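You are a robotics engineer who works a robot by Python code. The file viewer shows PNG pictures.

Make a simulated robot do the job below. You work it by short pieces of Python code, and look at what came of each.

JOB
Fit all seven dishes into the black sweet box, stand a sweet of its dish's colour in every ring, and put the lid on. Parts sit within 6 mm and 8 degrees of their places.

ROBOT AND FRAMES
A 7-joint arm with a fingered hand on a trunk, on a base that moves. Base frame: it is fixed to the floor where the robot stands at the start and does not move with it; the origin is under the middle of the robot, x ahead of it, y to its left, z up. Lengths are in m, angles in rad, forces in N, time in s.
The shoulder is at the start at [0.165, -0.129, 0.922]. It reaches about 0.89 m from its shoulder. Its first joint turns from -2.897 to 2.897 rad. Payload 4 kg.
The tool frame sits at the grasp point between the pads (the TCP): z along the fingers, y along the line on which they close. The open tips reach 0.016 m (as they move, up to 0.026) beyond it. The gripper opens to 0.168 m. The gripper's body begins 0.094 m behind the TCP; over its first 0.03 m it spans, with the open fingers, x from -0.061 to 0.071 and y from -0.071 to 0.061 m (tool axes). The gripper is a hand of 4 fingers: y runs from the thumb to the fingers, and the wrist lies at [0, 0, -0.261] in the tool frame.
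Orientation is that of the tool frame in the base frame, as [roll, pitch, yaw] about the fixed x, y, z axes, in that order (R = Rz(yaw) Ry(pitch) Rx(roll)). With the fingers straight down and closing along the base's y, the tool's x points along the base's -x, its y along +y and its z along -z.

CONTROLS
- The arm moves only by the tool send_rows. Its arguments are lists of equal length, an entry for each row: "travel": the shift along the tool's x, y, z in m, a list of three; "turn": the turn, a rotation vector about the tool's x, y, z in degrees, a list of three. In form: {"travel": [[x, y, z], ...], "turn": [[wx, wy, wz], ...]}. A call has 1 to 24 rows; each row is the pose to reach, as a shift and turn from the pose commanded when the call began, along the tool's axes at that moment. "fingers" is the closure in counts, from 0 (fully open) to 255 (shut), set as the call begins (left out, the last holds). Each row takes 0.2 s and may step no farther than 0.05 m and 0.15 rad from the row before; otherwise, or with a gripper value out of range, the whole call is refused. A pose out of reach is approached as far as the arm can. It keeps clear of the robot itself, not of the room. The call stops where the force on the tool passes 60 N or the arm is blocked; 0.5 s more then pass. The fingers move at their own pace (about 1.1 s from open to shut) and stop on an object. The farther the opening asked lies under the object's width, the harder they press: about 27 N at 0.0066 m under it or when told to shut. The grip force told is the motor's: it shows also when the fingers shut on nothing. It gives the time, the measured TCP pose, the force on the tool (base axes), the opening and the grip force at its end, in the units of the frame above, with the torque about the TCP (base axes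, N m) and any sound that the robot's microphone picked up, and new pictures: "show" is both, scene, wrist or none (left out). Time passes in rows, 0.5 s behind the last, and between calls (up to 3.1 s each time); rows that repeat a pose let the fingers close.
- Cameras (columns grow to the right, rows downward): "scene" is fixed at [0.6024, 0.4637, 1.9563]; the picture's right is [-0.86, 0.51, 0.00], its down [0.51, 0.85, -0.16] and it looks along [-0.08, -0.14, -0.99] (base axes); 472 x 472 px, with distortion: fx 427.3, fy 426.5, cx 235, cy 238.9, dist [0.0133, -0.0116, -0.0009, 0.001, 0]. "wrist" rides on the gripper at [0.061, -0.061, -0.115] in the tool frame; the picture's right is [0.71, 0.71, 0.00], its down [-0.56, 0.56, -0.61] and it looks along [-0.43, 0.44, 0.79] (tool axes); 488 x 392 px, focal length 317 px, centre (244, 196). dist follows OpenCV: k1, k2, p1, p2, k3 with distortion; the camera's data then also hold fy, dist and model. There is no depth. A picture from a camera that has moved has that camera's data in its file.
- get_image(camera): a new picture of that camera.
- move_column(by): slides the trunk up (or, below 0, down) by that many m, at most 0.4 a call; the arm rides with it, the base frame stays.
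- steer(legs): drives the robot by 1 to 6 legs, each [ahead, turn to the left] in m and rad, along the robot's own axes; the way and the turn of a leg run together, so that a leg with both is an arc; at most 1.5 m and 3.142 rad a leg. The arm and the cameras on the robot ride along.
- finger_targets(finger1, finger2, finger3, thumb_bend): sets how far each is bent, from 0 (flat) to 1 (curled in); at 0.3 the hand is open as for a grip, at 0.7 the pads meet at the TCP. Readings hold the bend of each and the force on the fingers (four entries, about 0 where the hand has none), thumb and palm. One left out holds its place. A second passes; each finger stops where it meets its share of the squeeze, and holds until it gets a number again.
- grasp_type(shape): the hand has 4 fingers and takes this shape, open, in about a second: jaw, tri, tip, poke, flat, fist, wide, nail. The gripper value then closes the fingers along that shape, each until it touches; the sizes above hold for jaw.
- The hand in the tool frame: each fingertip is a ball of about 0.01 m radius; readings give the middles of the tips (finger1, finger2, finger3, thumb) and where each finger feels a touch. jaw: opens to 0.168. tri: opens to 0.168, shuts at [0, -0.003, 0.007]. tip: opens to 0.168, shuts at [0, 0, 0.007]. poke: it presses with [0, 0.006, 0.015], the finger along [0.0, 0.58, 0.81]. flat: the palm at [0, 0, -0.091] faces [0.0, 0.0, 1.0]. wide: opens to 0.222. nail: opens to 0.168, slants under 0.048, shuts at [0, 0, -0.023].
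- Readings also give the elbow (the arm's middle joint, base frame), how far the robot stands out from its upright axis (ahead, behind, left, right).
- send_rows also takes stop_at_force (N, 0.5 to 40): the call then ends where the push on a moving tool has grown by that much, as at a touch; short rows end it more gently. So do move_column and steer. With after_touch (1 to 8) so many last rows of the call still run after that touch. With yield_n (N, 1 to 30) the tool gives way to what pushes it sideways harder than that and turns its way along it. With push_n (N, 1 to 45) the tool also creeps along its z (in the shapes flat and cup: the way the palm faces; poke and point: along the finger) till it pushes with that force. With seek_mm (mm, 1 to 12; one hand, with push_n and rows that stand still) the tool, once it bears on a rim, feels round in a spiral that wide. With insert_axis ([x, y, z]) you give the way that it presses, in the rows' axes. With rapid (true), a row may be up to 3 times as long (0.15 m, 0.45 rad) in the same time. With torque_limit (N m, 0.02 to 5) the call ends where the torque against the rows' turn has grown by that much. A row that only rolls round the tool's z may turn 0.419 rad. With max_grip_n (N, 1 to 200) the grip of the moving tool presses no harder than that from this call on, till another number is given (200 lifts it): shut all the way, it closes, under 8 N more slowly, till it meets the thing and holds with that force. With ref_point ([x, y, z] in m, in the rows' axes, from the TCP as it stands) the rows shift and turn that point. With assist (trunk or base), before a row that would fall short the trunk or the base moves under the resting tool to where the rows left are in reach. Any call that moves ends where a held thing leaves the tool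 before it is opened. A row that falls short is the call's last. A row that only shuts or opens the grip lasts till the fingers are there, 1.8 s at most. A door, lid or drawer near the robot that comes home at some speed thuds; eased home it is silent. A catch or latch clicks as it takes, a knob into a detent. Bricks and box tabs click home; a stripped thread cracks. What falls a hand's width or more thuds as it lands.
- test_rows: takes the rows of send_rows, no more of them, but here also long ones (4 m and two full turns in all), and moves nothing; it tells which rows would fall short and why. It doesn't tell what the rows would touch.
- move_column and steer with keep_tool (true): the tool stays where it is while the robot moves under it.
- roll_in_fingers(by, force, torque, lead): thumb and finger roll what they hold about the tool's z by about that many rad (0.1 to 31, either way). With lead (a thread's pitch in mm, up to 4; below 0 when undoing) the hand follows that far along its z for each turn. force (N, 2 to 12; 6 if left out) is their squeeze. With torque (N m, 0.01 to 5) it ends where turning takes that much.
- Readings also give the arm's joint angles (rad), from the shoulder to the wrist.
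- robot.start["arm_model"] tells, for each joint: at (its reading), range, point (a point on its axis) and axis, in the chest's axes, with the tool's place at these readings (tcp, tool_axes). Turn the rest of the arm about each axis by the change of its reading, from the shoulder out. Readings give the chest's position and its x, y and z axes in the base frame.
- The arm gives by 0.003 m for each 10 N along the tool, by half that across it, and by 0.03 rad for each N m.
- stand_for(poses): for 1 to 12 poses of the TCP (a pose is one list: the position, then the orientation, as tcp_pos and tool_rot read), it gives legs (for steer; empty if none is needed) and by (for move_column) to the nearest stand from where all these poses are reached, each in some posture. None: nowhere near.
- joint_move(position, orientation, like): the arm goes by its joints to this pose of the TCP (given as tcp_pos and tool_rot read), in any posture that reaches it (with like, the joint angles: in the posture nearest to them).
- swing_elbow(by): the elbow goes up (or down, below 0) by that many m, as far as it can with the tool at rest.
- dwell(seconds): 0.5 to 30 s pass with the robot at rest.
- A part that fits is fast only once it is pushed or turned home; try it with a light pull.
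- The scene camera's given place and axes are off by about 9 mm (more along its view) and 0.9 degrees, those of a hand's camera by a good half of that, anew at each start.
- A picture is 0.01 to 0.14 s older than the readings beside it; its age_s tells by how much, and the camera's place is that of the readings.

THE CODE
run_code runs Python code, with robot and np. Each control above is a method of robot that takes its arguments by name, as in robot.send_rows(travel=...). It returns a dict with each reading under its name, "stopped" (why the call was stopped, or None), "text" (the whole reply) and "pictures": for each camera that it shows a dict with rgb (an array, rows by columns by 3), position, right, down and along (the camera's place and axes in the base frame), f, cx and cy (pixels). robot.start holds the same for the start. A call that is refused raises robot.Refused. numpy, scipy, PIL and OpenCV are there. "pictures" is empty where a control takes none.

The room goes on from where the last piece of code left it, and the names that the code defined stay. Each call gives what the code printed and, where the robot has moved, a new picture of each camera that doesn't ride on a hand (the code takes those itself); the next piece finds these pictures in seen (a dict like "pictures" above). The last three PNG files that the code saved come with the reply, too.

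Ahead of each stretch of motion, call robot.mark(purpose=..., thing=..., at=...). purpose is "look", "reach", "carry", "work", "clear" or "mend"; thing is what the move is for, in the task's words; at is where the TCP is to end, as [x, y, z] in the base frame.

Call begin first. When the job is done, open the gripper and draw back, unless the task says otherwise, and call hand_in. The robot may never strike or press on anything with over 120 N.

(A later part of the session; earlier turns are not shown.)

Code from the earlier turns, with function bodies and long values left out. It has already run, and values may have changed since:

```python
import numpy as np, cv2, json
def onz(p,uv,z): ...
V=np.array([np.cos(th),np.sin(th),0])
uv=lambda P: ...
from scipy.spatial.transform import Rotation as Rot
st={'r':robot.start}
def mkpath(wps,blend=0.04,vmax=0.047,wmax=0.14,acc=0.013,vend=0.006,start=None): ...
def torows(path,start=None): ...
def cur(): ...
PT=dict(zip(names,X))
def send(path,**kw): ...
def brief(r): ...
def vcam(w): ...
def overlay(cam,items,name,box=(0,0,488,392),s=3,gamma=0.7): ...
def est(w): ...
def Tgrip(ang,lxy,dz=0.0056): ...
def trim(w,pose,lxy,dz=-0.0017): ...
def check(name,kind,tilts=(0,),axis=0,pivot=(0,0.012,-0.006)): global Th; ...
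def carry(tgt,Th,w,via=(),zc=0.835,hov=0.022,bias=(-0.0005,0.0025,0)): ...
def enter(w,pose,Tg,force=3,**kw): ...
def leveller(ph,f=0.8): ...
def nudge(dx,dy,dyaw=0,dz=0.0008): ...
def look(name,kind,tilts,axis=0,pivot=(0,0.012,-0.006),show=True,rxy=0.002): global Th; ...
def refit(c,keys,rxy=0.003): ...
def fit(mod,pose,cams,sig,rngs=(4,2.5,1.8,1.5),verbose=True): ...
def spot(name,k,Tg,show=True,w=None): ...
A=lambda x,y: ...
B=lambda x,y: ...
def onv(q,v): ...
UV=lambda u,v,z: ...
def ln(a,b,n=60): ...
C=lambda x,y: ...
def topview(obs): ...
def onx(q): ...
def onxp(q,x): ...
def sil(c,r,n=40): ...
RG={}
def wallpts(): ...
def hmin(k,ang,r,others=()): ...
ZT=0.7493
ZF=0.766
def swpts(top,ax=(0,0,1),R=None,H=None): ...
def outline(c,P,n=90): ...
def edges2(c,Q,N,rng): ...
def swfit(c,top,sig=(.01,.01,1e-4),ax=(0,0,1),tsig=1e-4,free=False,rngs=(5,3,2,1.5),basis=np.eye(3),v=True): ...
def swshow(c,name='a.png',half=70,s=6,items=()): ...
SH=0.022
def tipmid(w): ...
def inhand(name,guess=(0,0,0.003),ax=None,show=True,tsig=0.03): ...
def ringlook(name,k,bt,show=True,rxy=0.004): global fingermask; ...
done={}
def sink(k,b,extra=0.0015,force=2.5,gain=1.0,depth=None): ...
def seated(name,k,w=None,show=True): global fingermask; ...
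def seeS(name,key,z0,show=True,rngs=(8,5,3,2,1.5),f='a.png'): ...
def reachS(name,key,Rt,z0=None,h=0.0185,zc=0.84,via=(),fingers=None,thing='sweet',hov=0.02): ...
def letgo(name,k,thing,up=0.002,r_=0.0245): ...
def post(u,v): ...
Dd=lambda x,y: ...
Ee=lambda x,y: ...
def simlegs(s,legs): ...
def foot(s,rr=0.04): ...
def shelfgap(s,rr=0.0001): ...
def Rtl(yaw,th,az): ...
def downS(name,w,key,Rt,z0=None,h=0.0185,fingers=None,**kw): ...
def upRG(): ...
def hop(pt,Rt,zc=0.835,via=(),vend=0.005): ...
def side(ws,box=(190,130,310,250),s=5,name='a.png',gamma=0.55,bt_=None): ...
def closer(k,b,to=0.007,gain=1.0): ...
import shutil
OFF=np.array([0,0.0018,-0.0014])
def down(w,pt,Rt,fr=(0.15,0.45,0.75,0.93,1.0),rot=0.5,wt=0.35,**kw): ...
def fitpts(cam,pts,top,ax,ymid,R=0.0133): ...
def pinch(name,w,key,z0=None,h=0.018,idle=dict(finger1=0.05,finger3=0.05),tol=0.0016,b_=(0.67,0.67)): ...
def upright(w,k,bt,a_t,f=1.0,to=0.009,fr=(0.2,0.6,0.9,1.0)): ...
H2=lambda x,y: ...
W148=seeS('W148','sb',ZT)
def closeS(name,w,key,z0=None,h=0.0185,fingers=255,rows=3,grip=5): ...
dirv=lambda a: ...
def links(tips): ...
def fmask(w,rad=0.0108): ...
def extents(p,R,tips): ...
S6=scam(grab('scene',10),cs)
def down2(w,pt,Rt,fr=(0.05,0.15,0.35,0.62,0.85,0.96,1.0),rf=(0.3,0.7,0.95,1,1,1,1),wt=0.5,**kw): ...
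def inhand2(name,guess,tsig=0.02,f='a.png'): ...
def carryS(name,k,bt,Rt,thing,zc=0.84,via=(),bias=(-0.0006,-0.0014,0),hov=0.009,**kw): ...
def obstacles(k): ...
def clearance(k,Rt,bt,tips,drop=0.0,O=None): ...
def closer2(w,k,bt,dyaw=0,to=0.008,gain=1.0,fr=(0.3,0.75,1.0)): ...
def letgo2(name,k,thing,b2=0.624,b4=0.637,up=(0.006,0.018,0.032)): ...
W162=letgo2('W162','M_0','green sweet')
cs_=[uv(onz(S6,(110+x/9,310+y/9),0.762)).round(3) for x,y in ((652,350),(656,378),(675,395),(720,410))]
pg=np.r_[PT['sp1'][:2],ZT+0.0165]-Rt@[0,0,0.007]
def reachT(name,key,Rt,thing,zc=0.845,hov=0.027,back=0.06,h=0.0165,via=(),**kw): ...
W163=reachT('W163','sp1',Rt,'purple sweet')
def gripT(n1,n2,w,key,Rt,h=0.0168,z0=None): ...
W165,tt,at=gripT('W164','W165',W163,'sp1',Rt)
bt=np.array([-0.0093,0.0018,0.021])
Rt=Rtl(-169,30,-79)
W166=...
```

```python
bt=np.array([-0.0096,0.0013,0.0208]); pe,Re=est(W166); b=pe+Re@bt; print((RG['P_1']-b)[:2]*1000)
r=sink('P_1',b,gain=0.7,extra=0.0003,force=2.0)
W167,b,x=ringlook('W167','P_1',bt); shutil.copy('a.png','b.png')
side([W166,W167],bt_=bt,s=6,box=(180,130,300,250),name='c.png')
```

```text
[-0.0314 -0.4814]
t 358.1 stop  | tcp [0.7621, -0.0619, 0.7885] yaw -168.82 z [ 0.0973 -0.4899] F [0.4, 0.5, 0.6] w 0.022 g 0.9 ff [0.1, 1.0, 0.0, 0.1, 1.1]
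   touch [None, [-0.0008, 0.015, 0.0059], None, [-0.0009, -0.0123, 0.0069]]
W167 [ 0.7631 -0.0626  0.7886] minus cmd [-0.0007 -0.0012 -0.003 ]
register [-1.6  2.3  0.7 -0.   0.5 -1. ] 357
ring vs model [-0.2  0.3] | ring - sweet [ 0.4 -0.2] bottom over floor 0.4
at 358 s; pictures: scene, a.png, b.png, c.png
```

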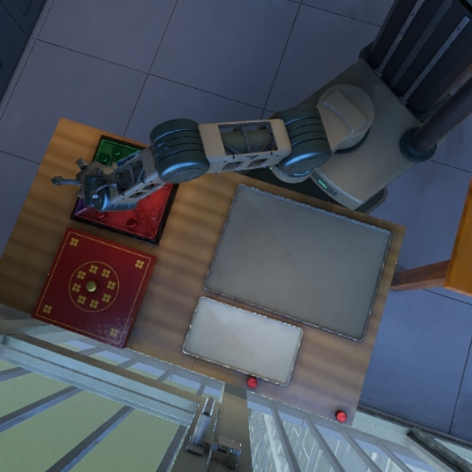

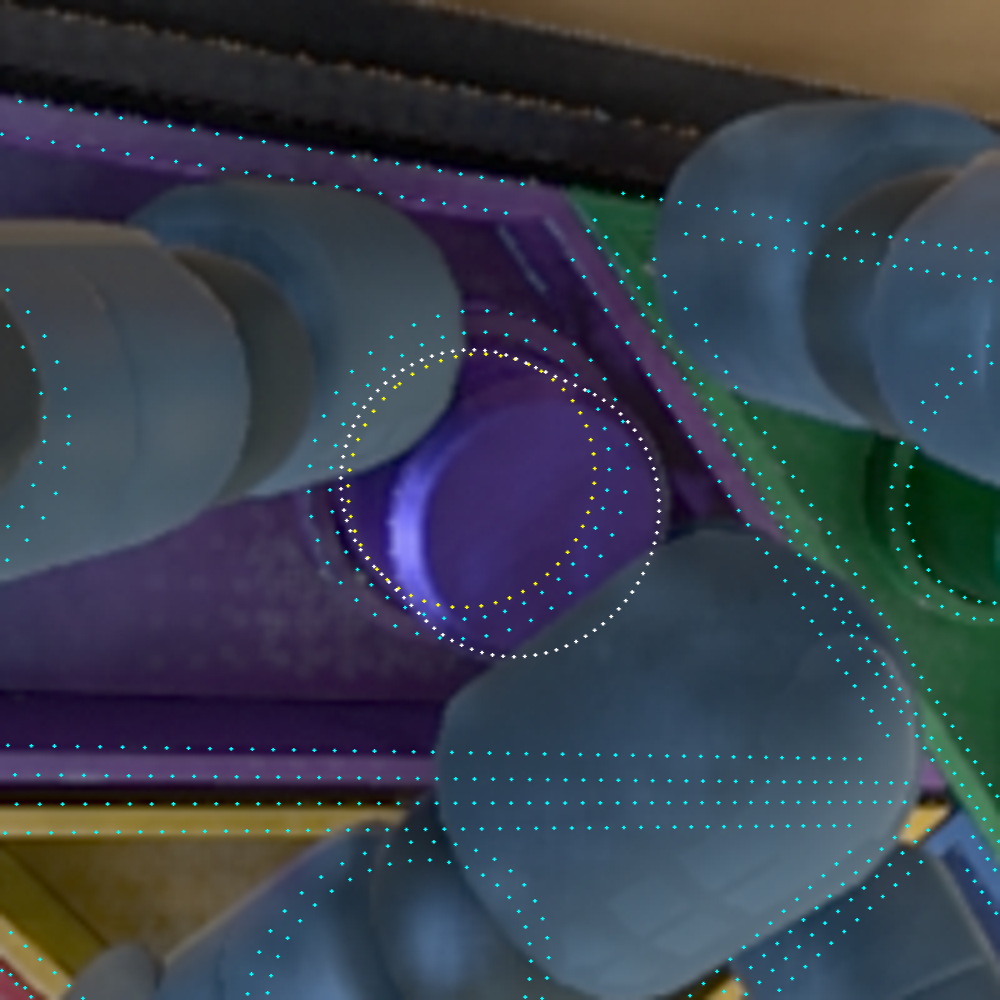

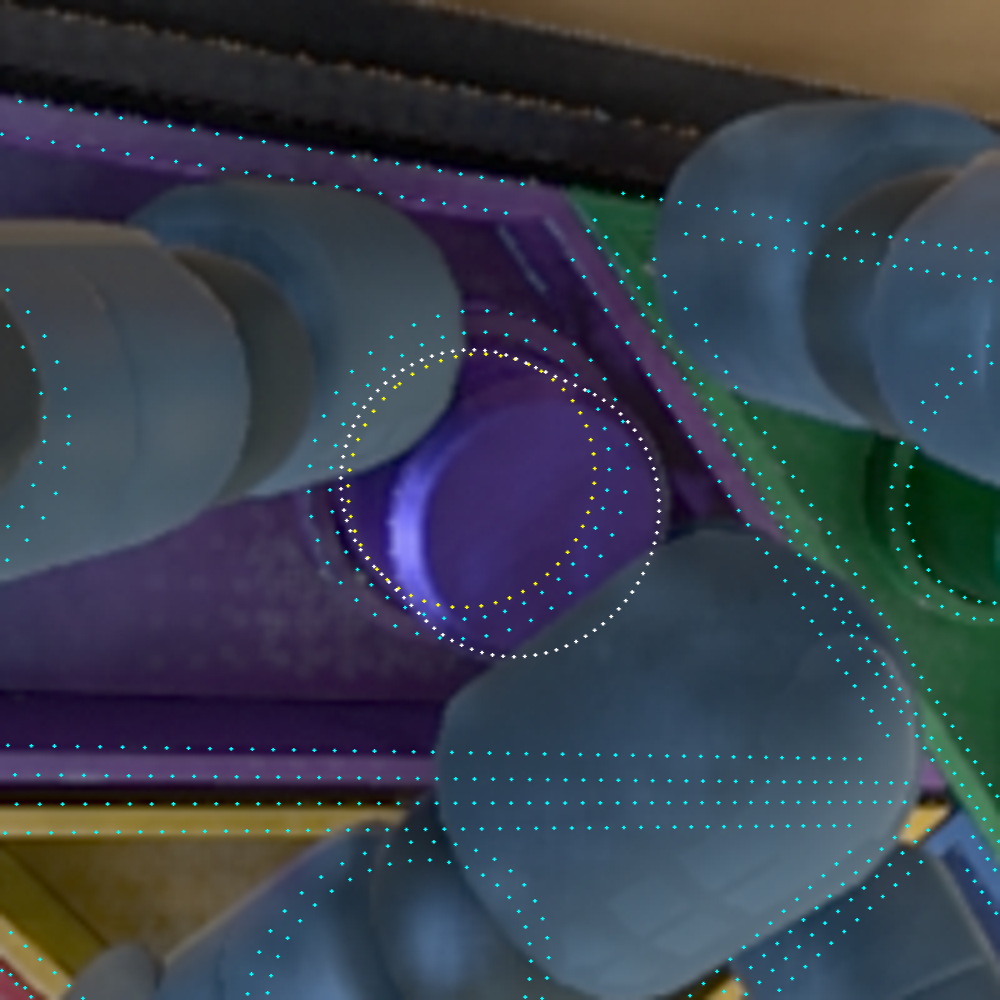

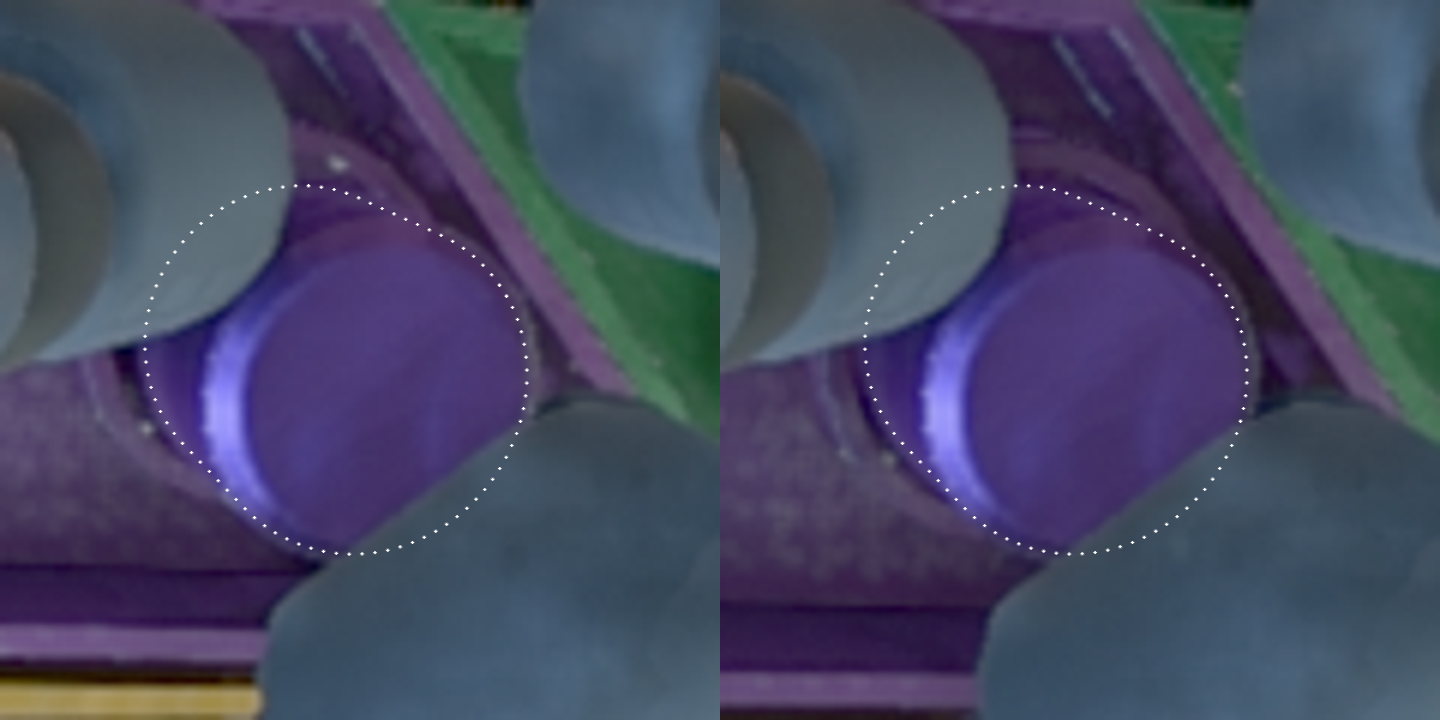

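```python
def letgo2(name,k,thing,b2=0.62,b4=0.622,up=(0.006,0.018,0.032),**kw):
    p,R=cur(); robot.mark(purpose='clear',thing=thing,at=(p+[0,0,up[-1]]).tolist())
    r=robot.finger_targets(finger2=b2,thumb_bend=b4,**kw); st['r']=r; brief(r); print(r['fingertips'])
    assert r['fingertips'][1][1]-r['fingertips'][3][1]>0.0455
    send([(p+[0,0,d],R) for d in up]); w=seated(name,k); done[k]=RG[k]; return w
W168=letgo2('W168','P_1','purple sweet',finger1=0.625); shutil.copy('a.png','c.png')
c=vcam(W148); c['mask']=fmask(W148); t_,_=swfit(c,np.r_[PT['sr3'][:2],ZT+SH]); print(uv(t_)); PT['sr3']=t_
Rt=Rtl(-49,36,41); pg=np.r_[PT['sr3'][:2],ZT+0.0168]-Rt@[0,0,0.007]; extents(pg,Rt,W168['tips'])
W169=reachT('W169','sr3',Rt,'red sweet',via=[(0.66,0.40)],zc=0.85); overlay(vcam(W169),[],'b.png',s=2,gamma=0.6)
```

```text
t 359.1 stop  | tcp [0.7621, -0.0619, 0.7887] yaw -168.79 z [ 0.0982 -0.4897] F [0.8, 1.1, 0.2] w 0.0226 g 0.0 ff [0.1, 0.0, 0.0, 0.1, 0.0]
   mean force [-0.07, 0.26, -0.14]
[[0.0267, -0.0001, 0.007], [0.0004, 0.0265, 0.0071], [0.0233, -0.0003, -0.0413], [0.0004, -0.0263, 0.007]]
t 360.2 stop  | tcp [0.7622, -0.0595, 0.8207] yaw -168.79 z [ 0.0982 -0.4897] F [1.0, -0.2, -0.6] w 0.0229 g 0.0 ff [0.1, 0.0, 0.1, 0.0, 0.0]
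W168 [ 0.7621 -0.0616  0.8211] minus cmd [-0.0017 -0.0002 -0.0025]
register [-4.2  2.3  0.5 -0.1  0.2  0.1] 552
sweet [ 0.7585 -0.0636  0.7881] shift [-2.5 -0.7  0.1] tilt [-0. -0.] R,H  n 46 med 0.44
sweet [0.672  0.643  0.7713] shift [ 2.8 -0.  -0. ] tilt [0. 0.] R,H  n 86 med 0.33
[0.044 0.929]
max v 0.962 (part 0) low z per finger tip/knuckle [[0.77, 0.829], [0.755, 0.793], [0.807, 0.767], [0.755, 0.794]]
21 every row is in reach
 max v on the way 0.959
t 364.8 stop  | tcp [0.6676, 0.6377, 0.7966] yaw -49.09 z [0.4446 0.3866] F [-0.2, 0.5, 0.5] w 0.0229 g 0.0 ff [0.0, 0.1, 0.0, 0.0, 0.0]
[-0.653, 0.087, 0.819, 1.913, -0.021, -0.22, 1.543]
W169 [0.6693 0.6385 0.7973] minus cmd [ 0.0019  0.0012 -0.0025]
sweet [0.6721 0.6439 0.7713] shift [0.1 0.9 0. ] tilt [-0.  0.] R,H  n 59 med 0.27
in tool [-0.0108 -0.0023  0.0244]
at 365 s; pictures: scene, c.png, a.png, b.png
```

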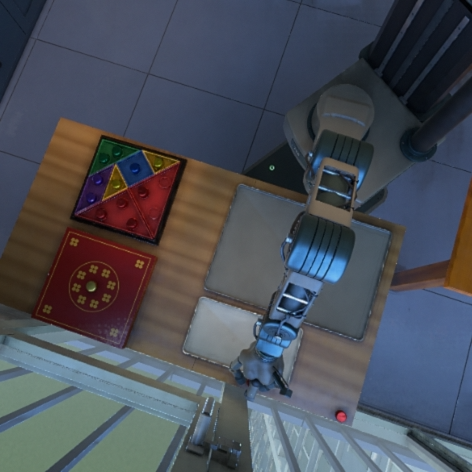

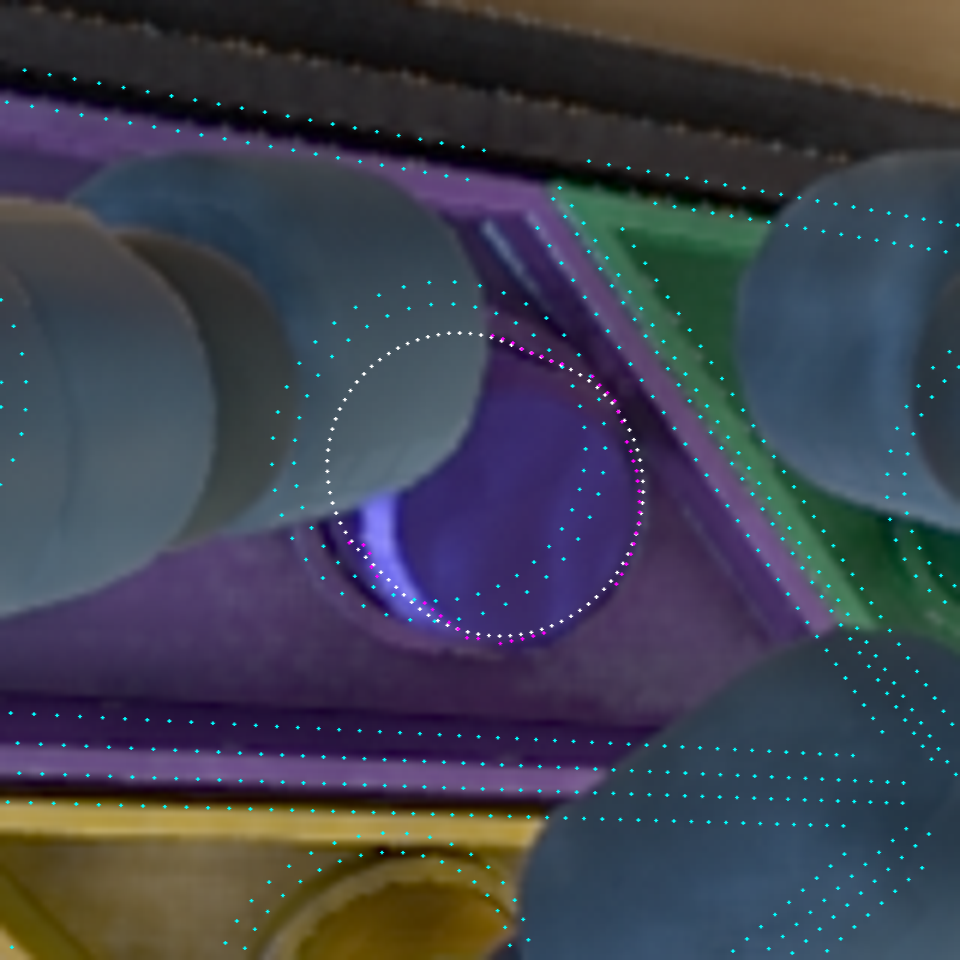

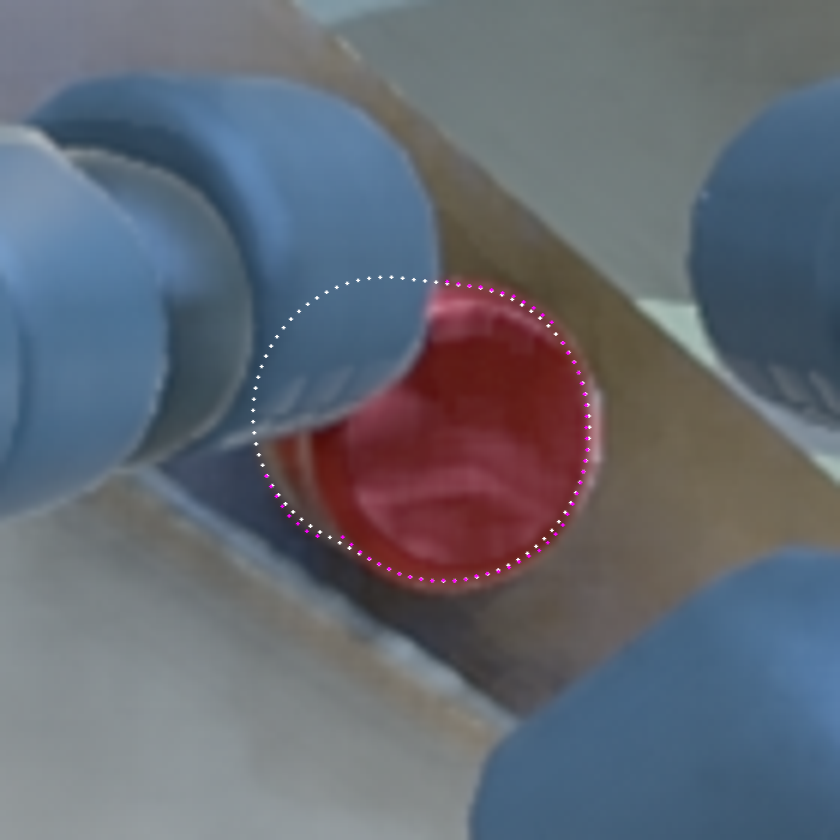

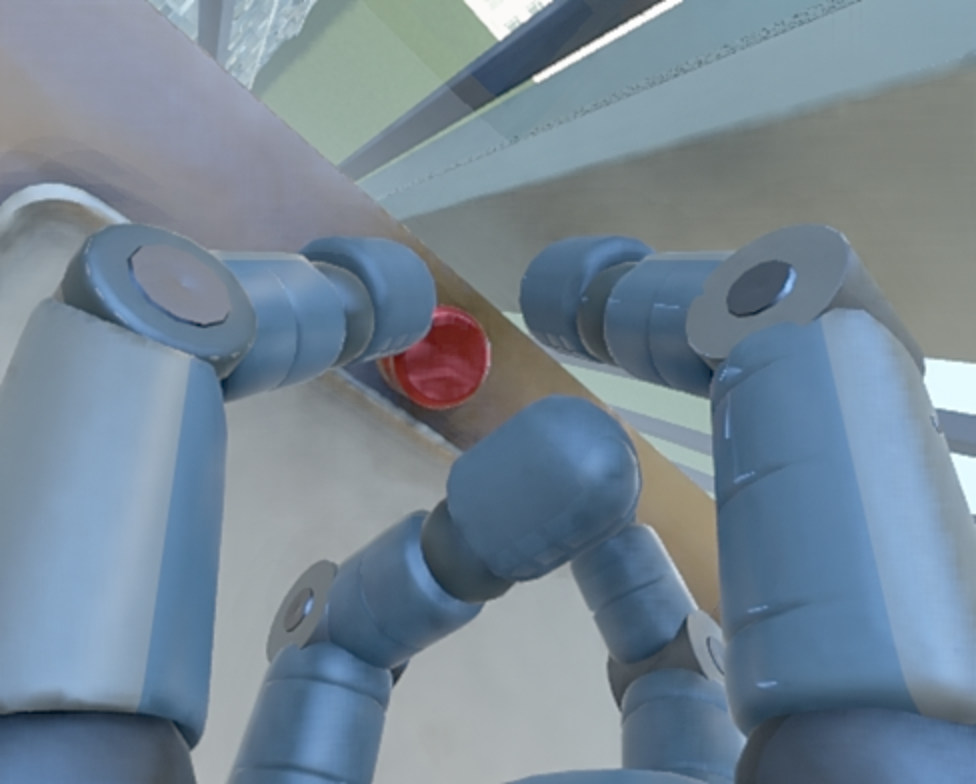

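```python
OFF=np.array([0.001,0.001,-0.002])
W171,tt,at=gripT('W170','W171',W169,'sr3',Rt)
```

```text
t 366.4 stop  | tcp [0.6673, 0.6399, 0.7715] yaw -49.21 z [0.4454 0.3857] F [0.5, -0.1, -0.1] w 0.0229 g 0.0 ff [0.0, 0.0, 0.0, 0.0, 0.1]
W170 [0.6689 0.6404 0.7723] minus cmd [ 0.0014  0.0003 -0.0018]
sweet [0.6718 0.6431 0.7713] shift [-0.3 -0.8 -0. ] tilt [-0.  0.] R,H  n 65 med 0.25
in tool [ 0.0026 -0.0002  0.0031]
sweet - pinch (tool) [-0.0005 -0.0002  0.0003] world [-0.0003 -0.     -0.0005]
t 368.4 stop  | tcp [0.6673, 0.6401, 0.772] yaw -49.12 z [0.4455 0.3879] F [-0.5, -0.4, 1.3] w 0.0179 g 2.0 ff [0.0, 2.2, 0.1, 0.1, 2.4]
   mean force [0.04, 0.09, 1.05]
   touch [None, [-0.0014, 0.0152, 0.0065], None, [-0.0003, -0.0116, 0.0074]]
[[0.0267, -0.0001, 0.007], [-0.0003, 0.0228, 0.0083], [0.0233, -0.0003, -0.0413], [0.0, -0.0204, 0.0073]] [0.62, 0.63, 0.95, 0.65]
W171 [0.6689 0.6406 0.7728] minus cmd [ 0.0014  0.0005 -0.0013]
sweet [0.6726 0.6427 0.7718] shift [ 0.2 -0.4  0.1] tilt [ 0.2 -0.6] R,H  n 53 med 0.25
top in tool [0.0028 0.0008 0.0032] bottom [-0.0104  0.0008  0.0208] tips [[-0.0003, 0.0228, 0.0083], [0.0, -0.0204, 0.0073]]
at 368 s; pictures: scene, b.png, a.png
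```

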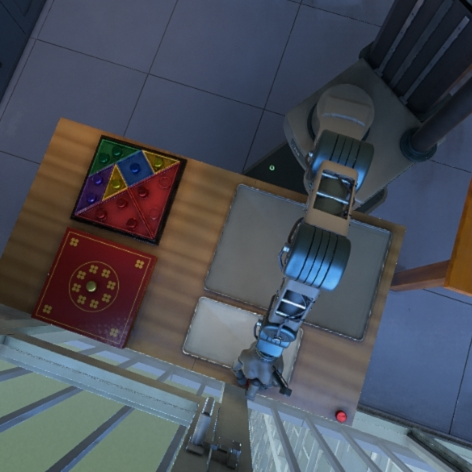

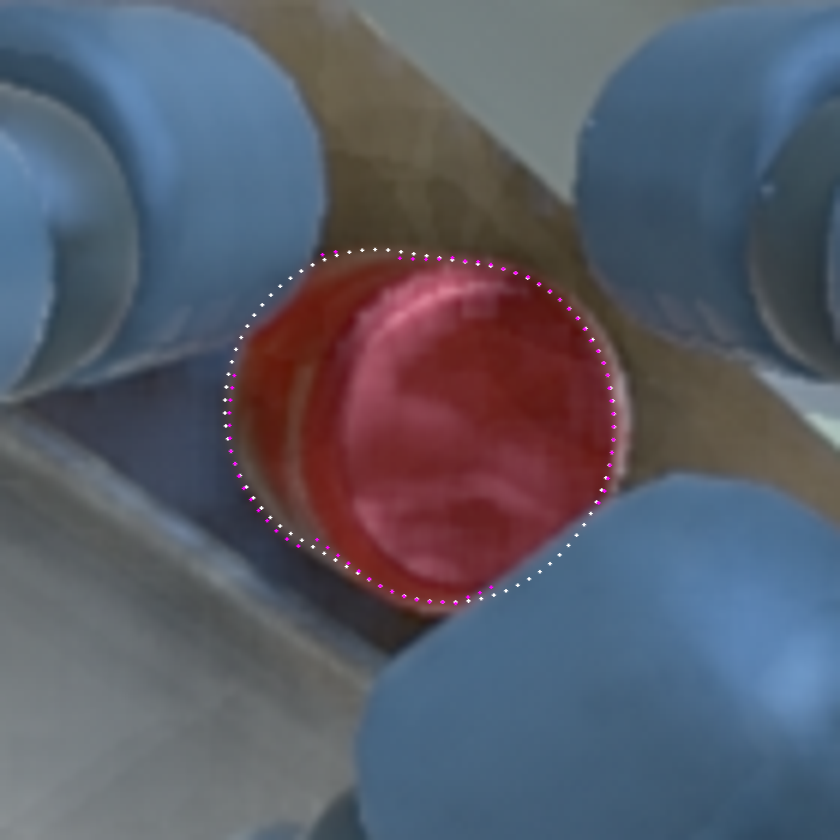

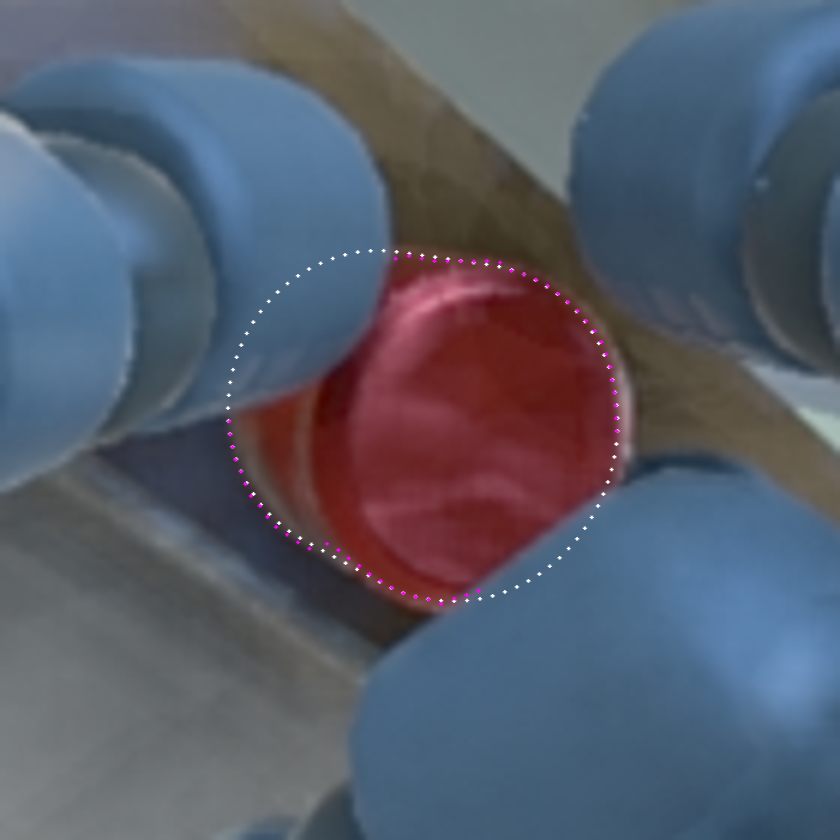

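```python
bt=np.array([-0.0100,0.0016,0.0205]); O=obstacles('L1_2')
for k,ys in (('L1_2',(-155,-148,-140,-132)),('L1_1',(-140,-132,-124,-116))):
    for yaw in ys: print(k,yaw,clearance(k,Rtl(yaw,36,yaw+90),bt,W171['tips'],0,O))
```

```text
L1_2 -155 {'wall': [13.9, 4.4, 20.5, 19.5], 'ring': [19.4, 2.3, 33.1, 3.6], 'sweet': [24.0, 26.1, 63.5, 23.1]}
L1_2 -148 {'wall': [14.6, 6.7, 21.6, 16.1], 'ring': [19.4, 2.3, 33.1, 3.6], 'sweet': [26.4, 23.5, 63.2, 25.8]}
L1_2 -140 {'wall': [15.7, 4.4, 22.3, 12.4], 'ring': [19.4, 2.3, 33.1, 3.6], 'sweet': [29.4, 20.7, 62.5, 28.5]}
L1_2 -132 {'wall': [17.1, 2.3, 22.3, 9.0], 'ring': [19.4, 2.3, 33.1, 3.6], 'sweet': [28.6, 18.2, 61.5, 31.5]}
L1_1 -140 {'wall': [15.2, 10.0, 22.3, 3.0], 'ring': [19.4, 2.3, 33.1, 3.6], 'sweet': [32.3, 30.4, 67.4, 30.0]}
L1_1 -132 {'wall': [14.2, 13.5, 22.3, 5.2], 'ring': [19.4, 2.3, 33.1, 3.6], 'sweet': [29.9, 27.7, 68.0, 33.0]}
L1_1 -124 {'wall': [13.5, 17.2, 21.7, 6.0], 'ring': [19.4, 2.3, 33.1, 3.6], 'sweet': [27.8, 25.1, 67.2, 36.1]}
L1_1 -116 {'wall': [13.1, 21.0, 20.5, 3.3], 'ring': [19.4, 2.3, 33.1, 3.6], 'sweet': [26.0, 21.8, 65.9, 39.4]}
at 368 s; pictures: none, as the robot has not moved
```

```python
Rt=Rtl(-146,36,-56)
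W172,b,x=carryS('W172','L1_2',bt,Rt,'red sweet',zc=0.84,bias=(0.001,-0.001,0.0025),hov=0.011,max_grip_n=5.5)
side([W171,W172],bt_=bt,s=6,box=(180,130,300,250),name='b.png')
```

```text
18 rows every row is in reach

t 372.4 stop  | tcp [0.5979, 0.0429, 0.7968] yaw -146.11 z [ 0.3273 -0.4879] F [0.0, -0.4, -0.4] w 0.0177 g 2.0 ff [0.1, 1.9, 0.1, 0.0, 1.9]
   touch [None, [-0.0011, 0.015, 0.0078], None, [-0.0007, -0.0113, 0.0067]]
[[0.0267, -0.0001, 0.007], [-0.0003, 0.0228, 0.0083], [0.0233, -0.0003, -0.0413], [0.0004, -0.0183, 0.0068]] [-0.74, 1.295, 0.737, 2.217, 0.328, -0.349, 2.14]
W172 [0.5993 0.0412 0.7976] minus cmd [-0.0012 -0.0022 -0.0044]
register [-2.1  2.3 -0.4 -1.   0.4  1.8] 480
ring vs model [0.8 0.1] | ring - sweet [2.3 1. ] bottom over floor 8.7
at 372 s; pictures: scene, a.png, b.png
```

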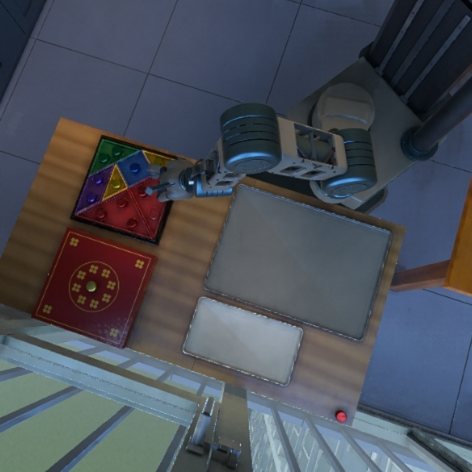

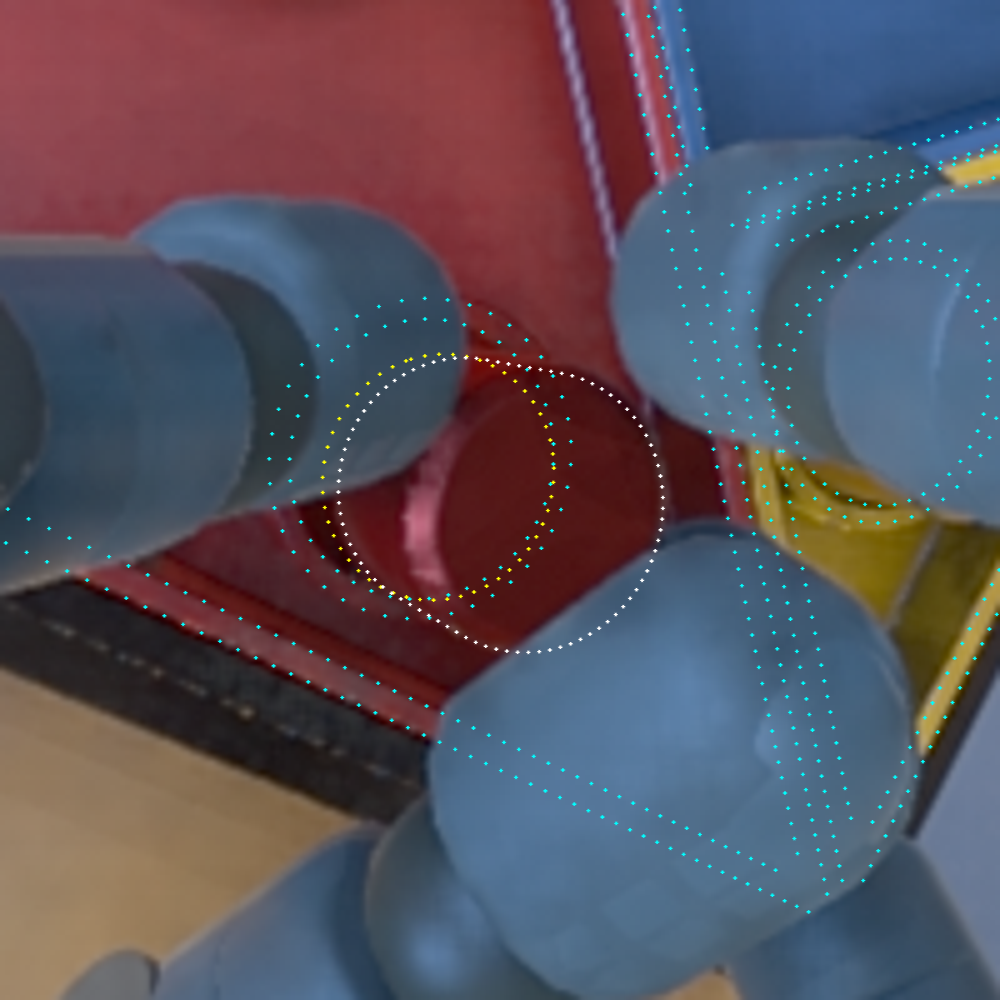

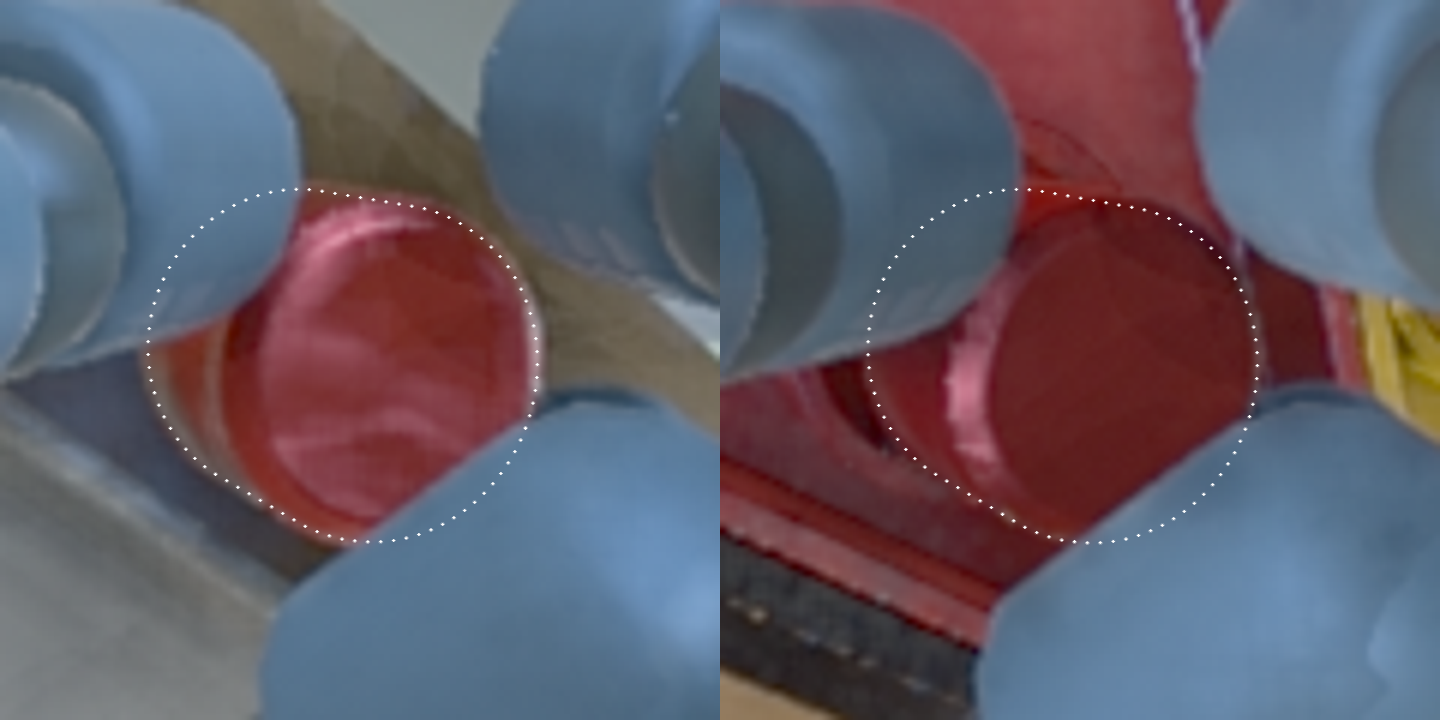

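```python
RG['L1_2']=RG['L1_2']+[0.0005,0,0]
r=closer2(W172,'L1_2',bt,to=0.0078,gain=0.9,fr=(0.6,1.0))
W173,b,x=ringlook('W173','L1_2',bt); shutil.copy('a.png','b.png')
if np.linalg.norm(RG['L1_2'][:2]-b[:2])<0.002 and b[2]-ZF>0.0055:
    r=sink('L1_2',b,gain=0.8,extra=0.0003,force=2.0)
    W174,b,x=ringlook('W174','L1_2',bt)
```

```text
shift [ 2.5  0.9 -0.9]
t 373.8 stop  | tcp [0.6019, 0.0441, 0.7971] yaw -146.15 z [ 0.326  -0.4878] F [0.2, -0.4, -0.4] w 0.0177 g 1.5 ff [0.1, 1.9, 0.1, 0.0, 1.9]
   touch [None, [-0.0012, 0.0148, 0.0072], None, [-0.0001, -0.0126, 0.0075]]
W173 [0.6024 0.0422 0.7988] minus cmd [-0.0007 -0.0021 -0.0023]
register [-1.6  2.7 -0.6  0.3  0.2  1.2] 438
ring vs model [0.3 0.2] | ring - sweet [-0.7 -0.5] bottom over floor 9.7
t 375.2 stop  | tcp [0.6019, 0.0431, 0.788] yaw -146.09 z [ 0.3265 -0.4875] F [-0.5, 0.6, 1.0] w 0.0177 g 1.7 ff [0.1, 1.8, 0.0, 0.1, 2.1]
   touch [None, [-0.0005, 0.0149, 0.008], None, [0.0, -0.012, 0.0074]]
W174 [0.6028 0.0422 0.7888] minus cmd [ 0.0003 -0.0018 -0.0022]
register [-2.   2.6 -0.6 -1.8  0.3 -0.4] 383
ring vs model [-0.4 -0. ] | ring - sweet [-0.6 -0.3] bottom over floor -0.2
at 375 s; pictures: scene, b.png, a.png
```

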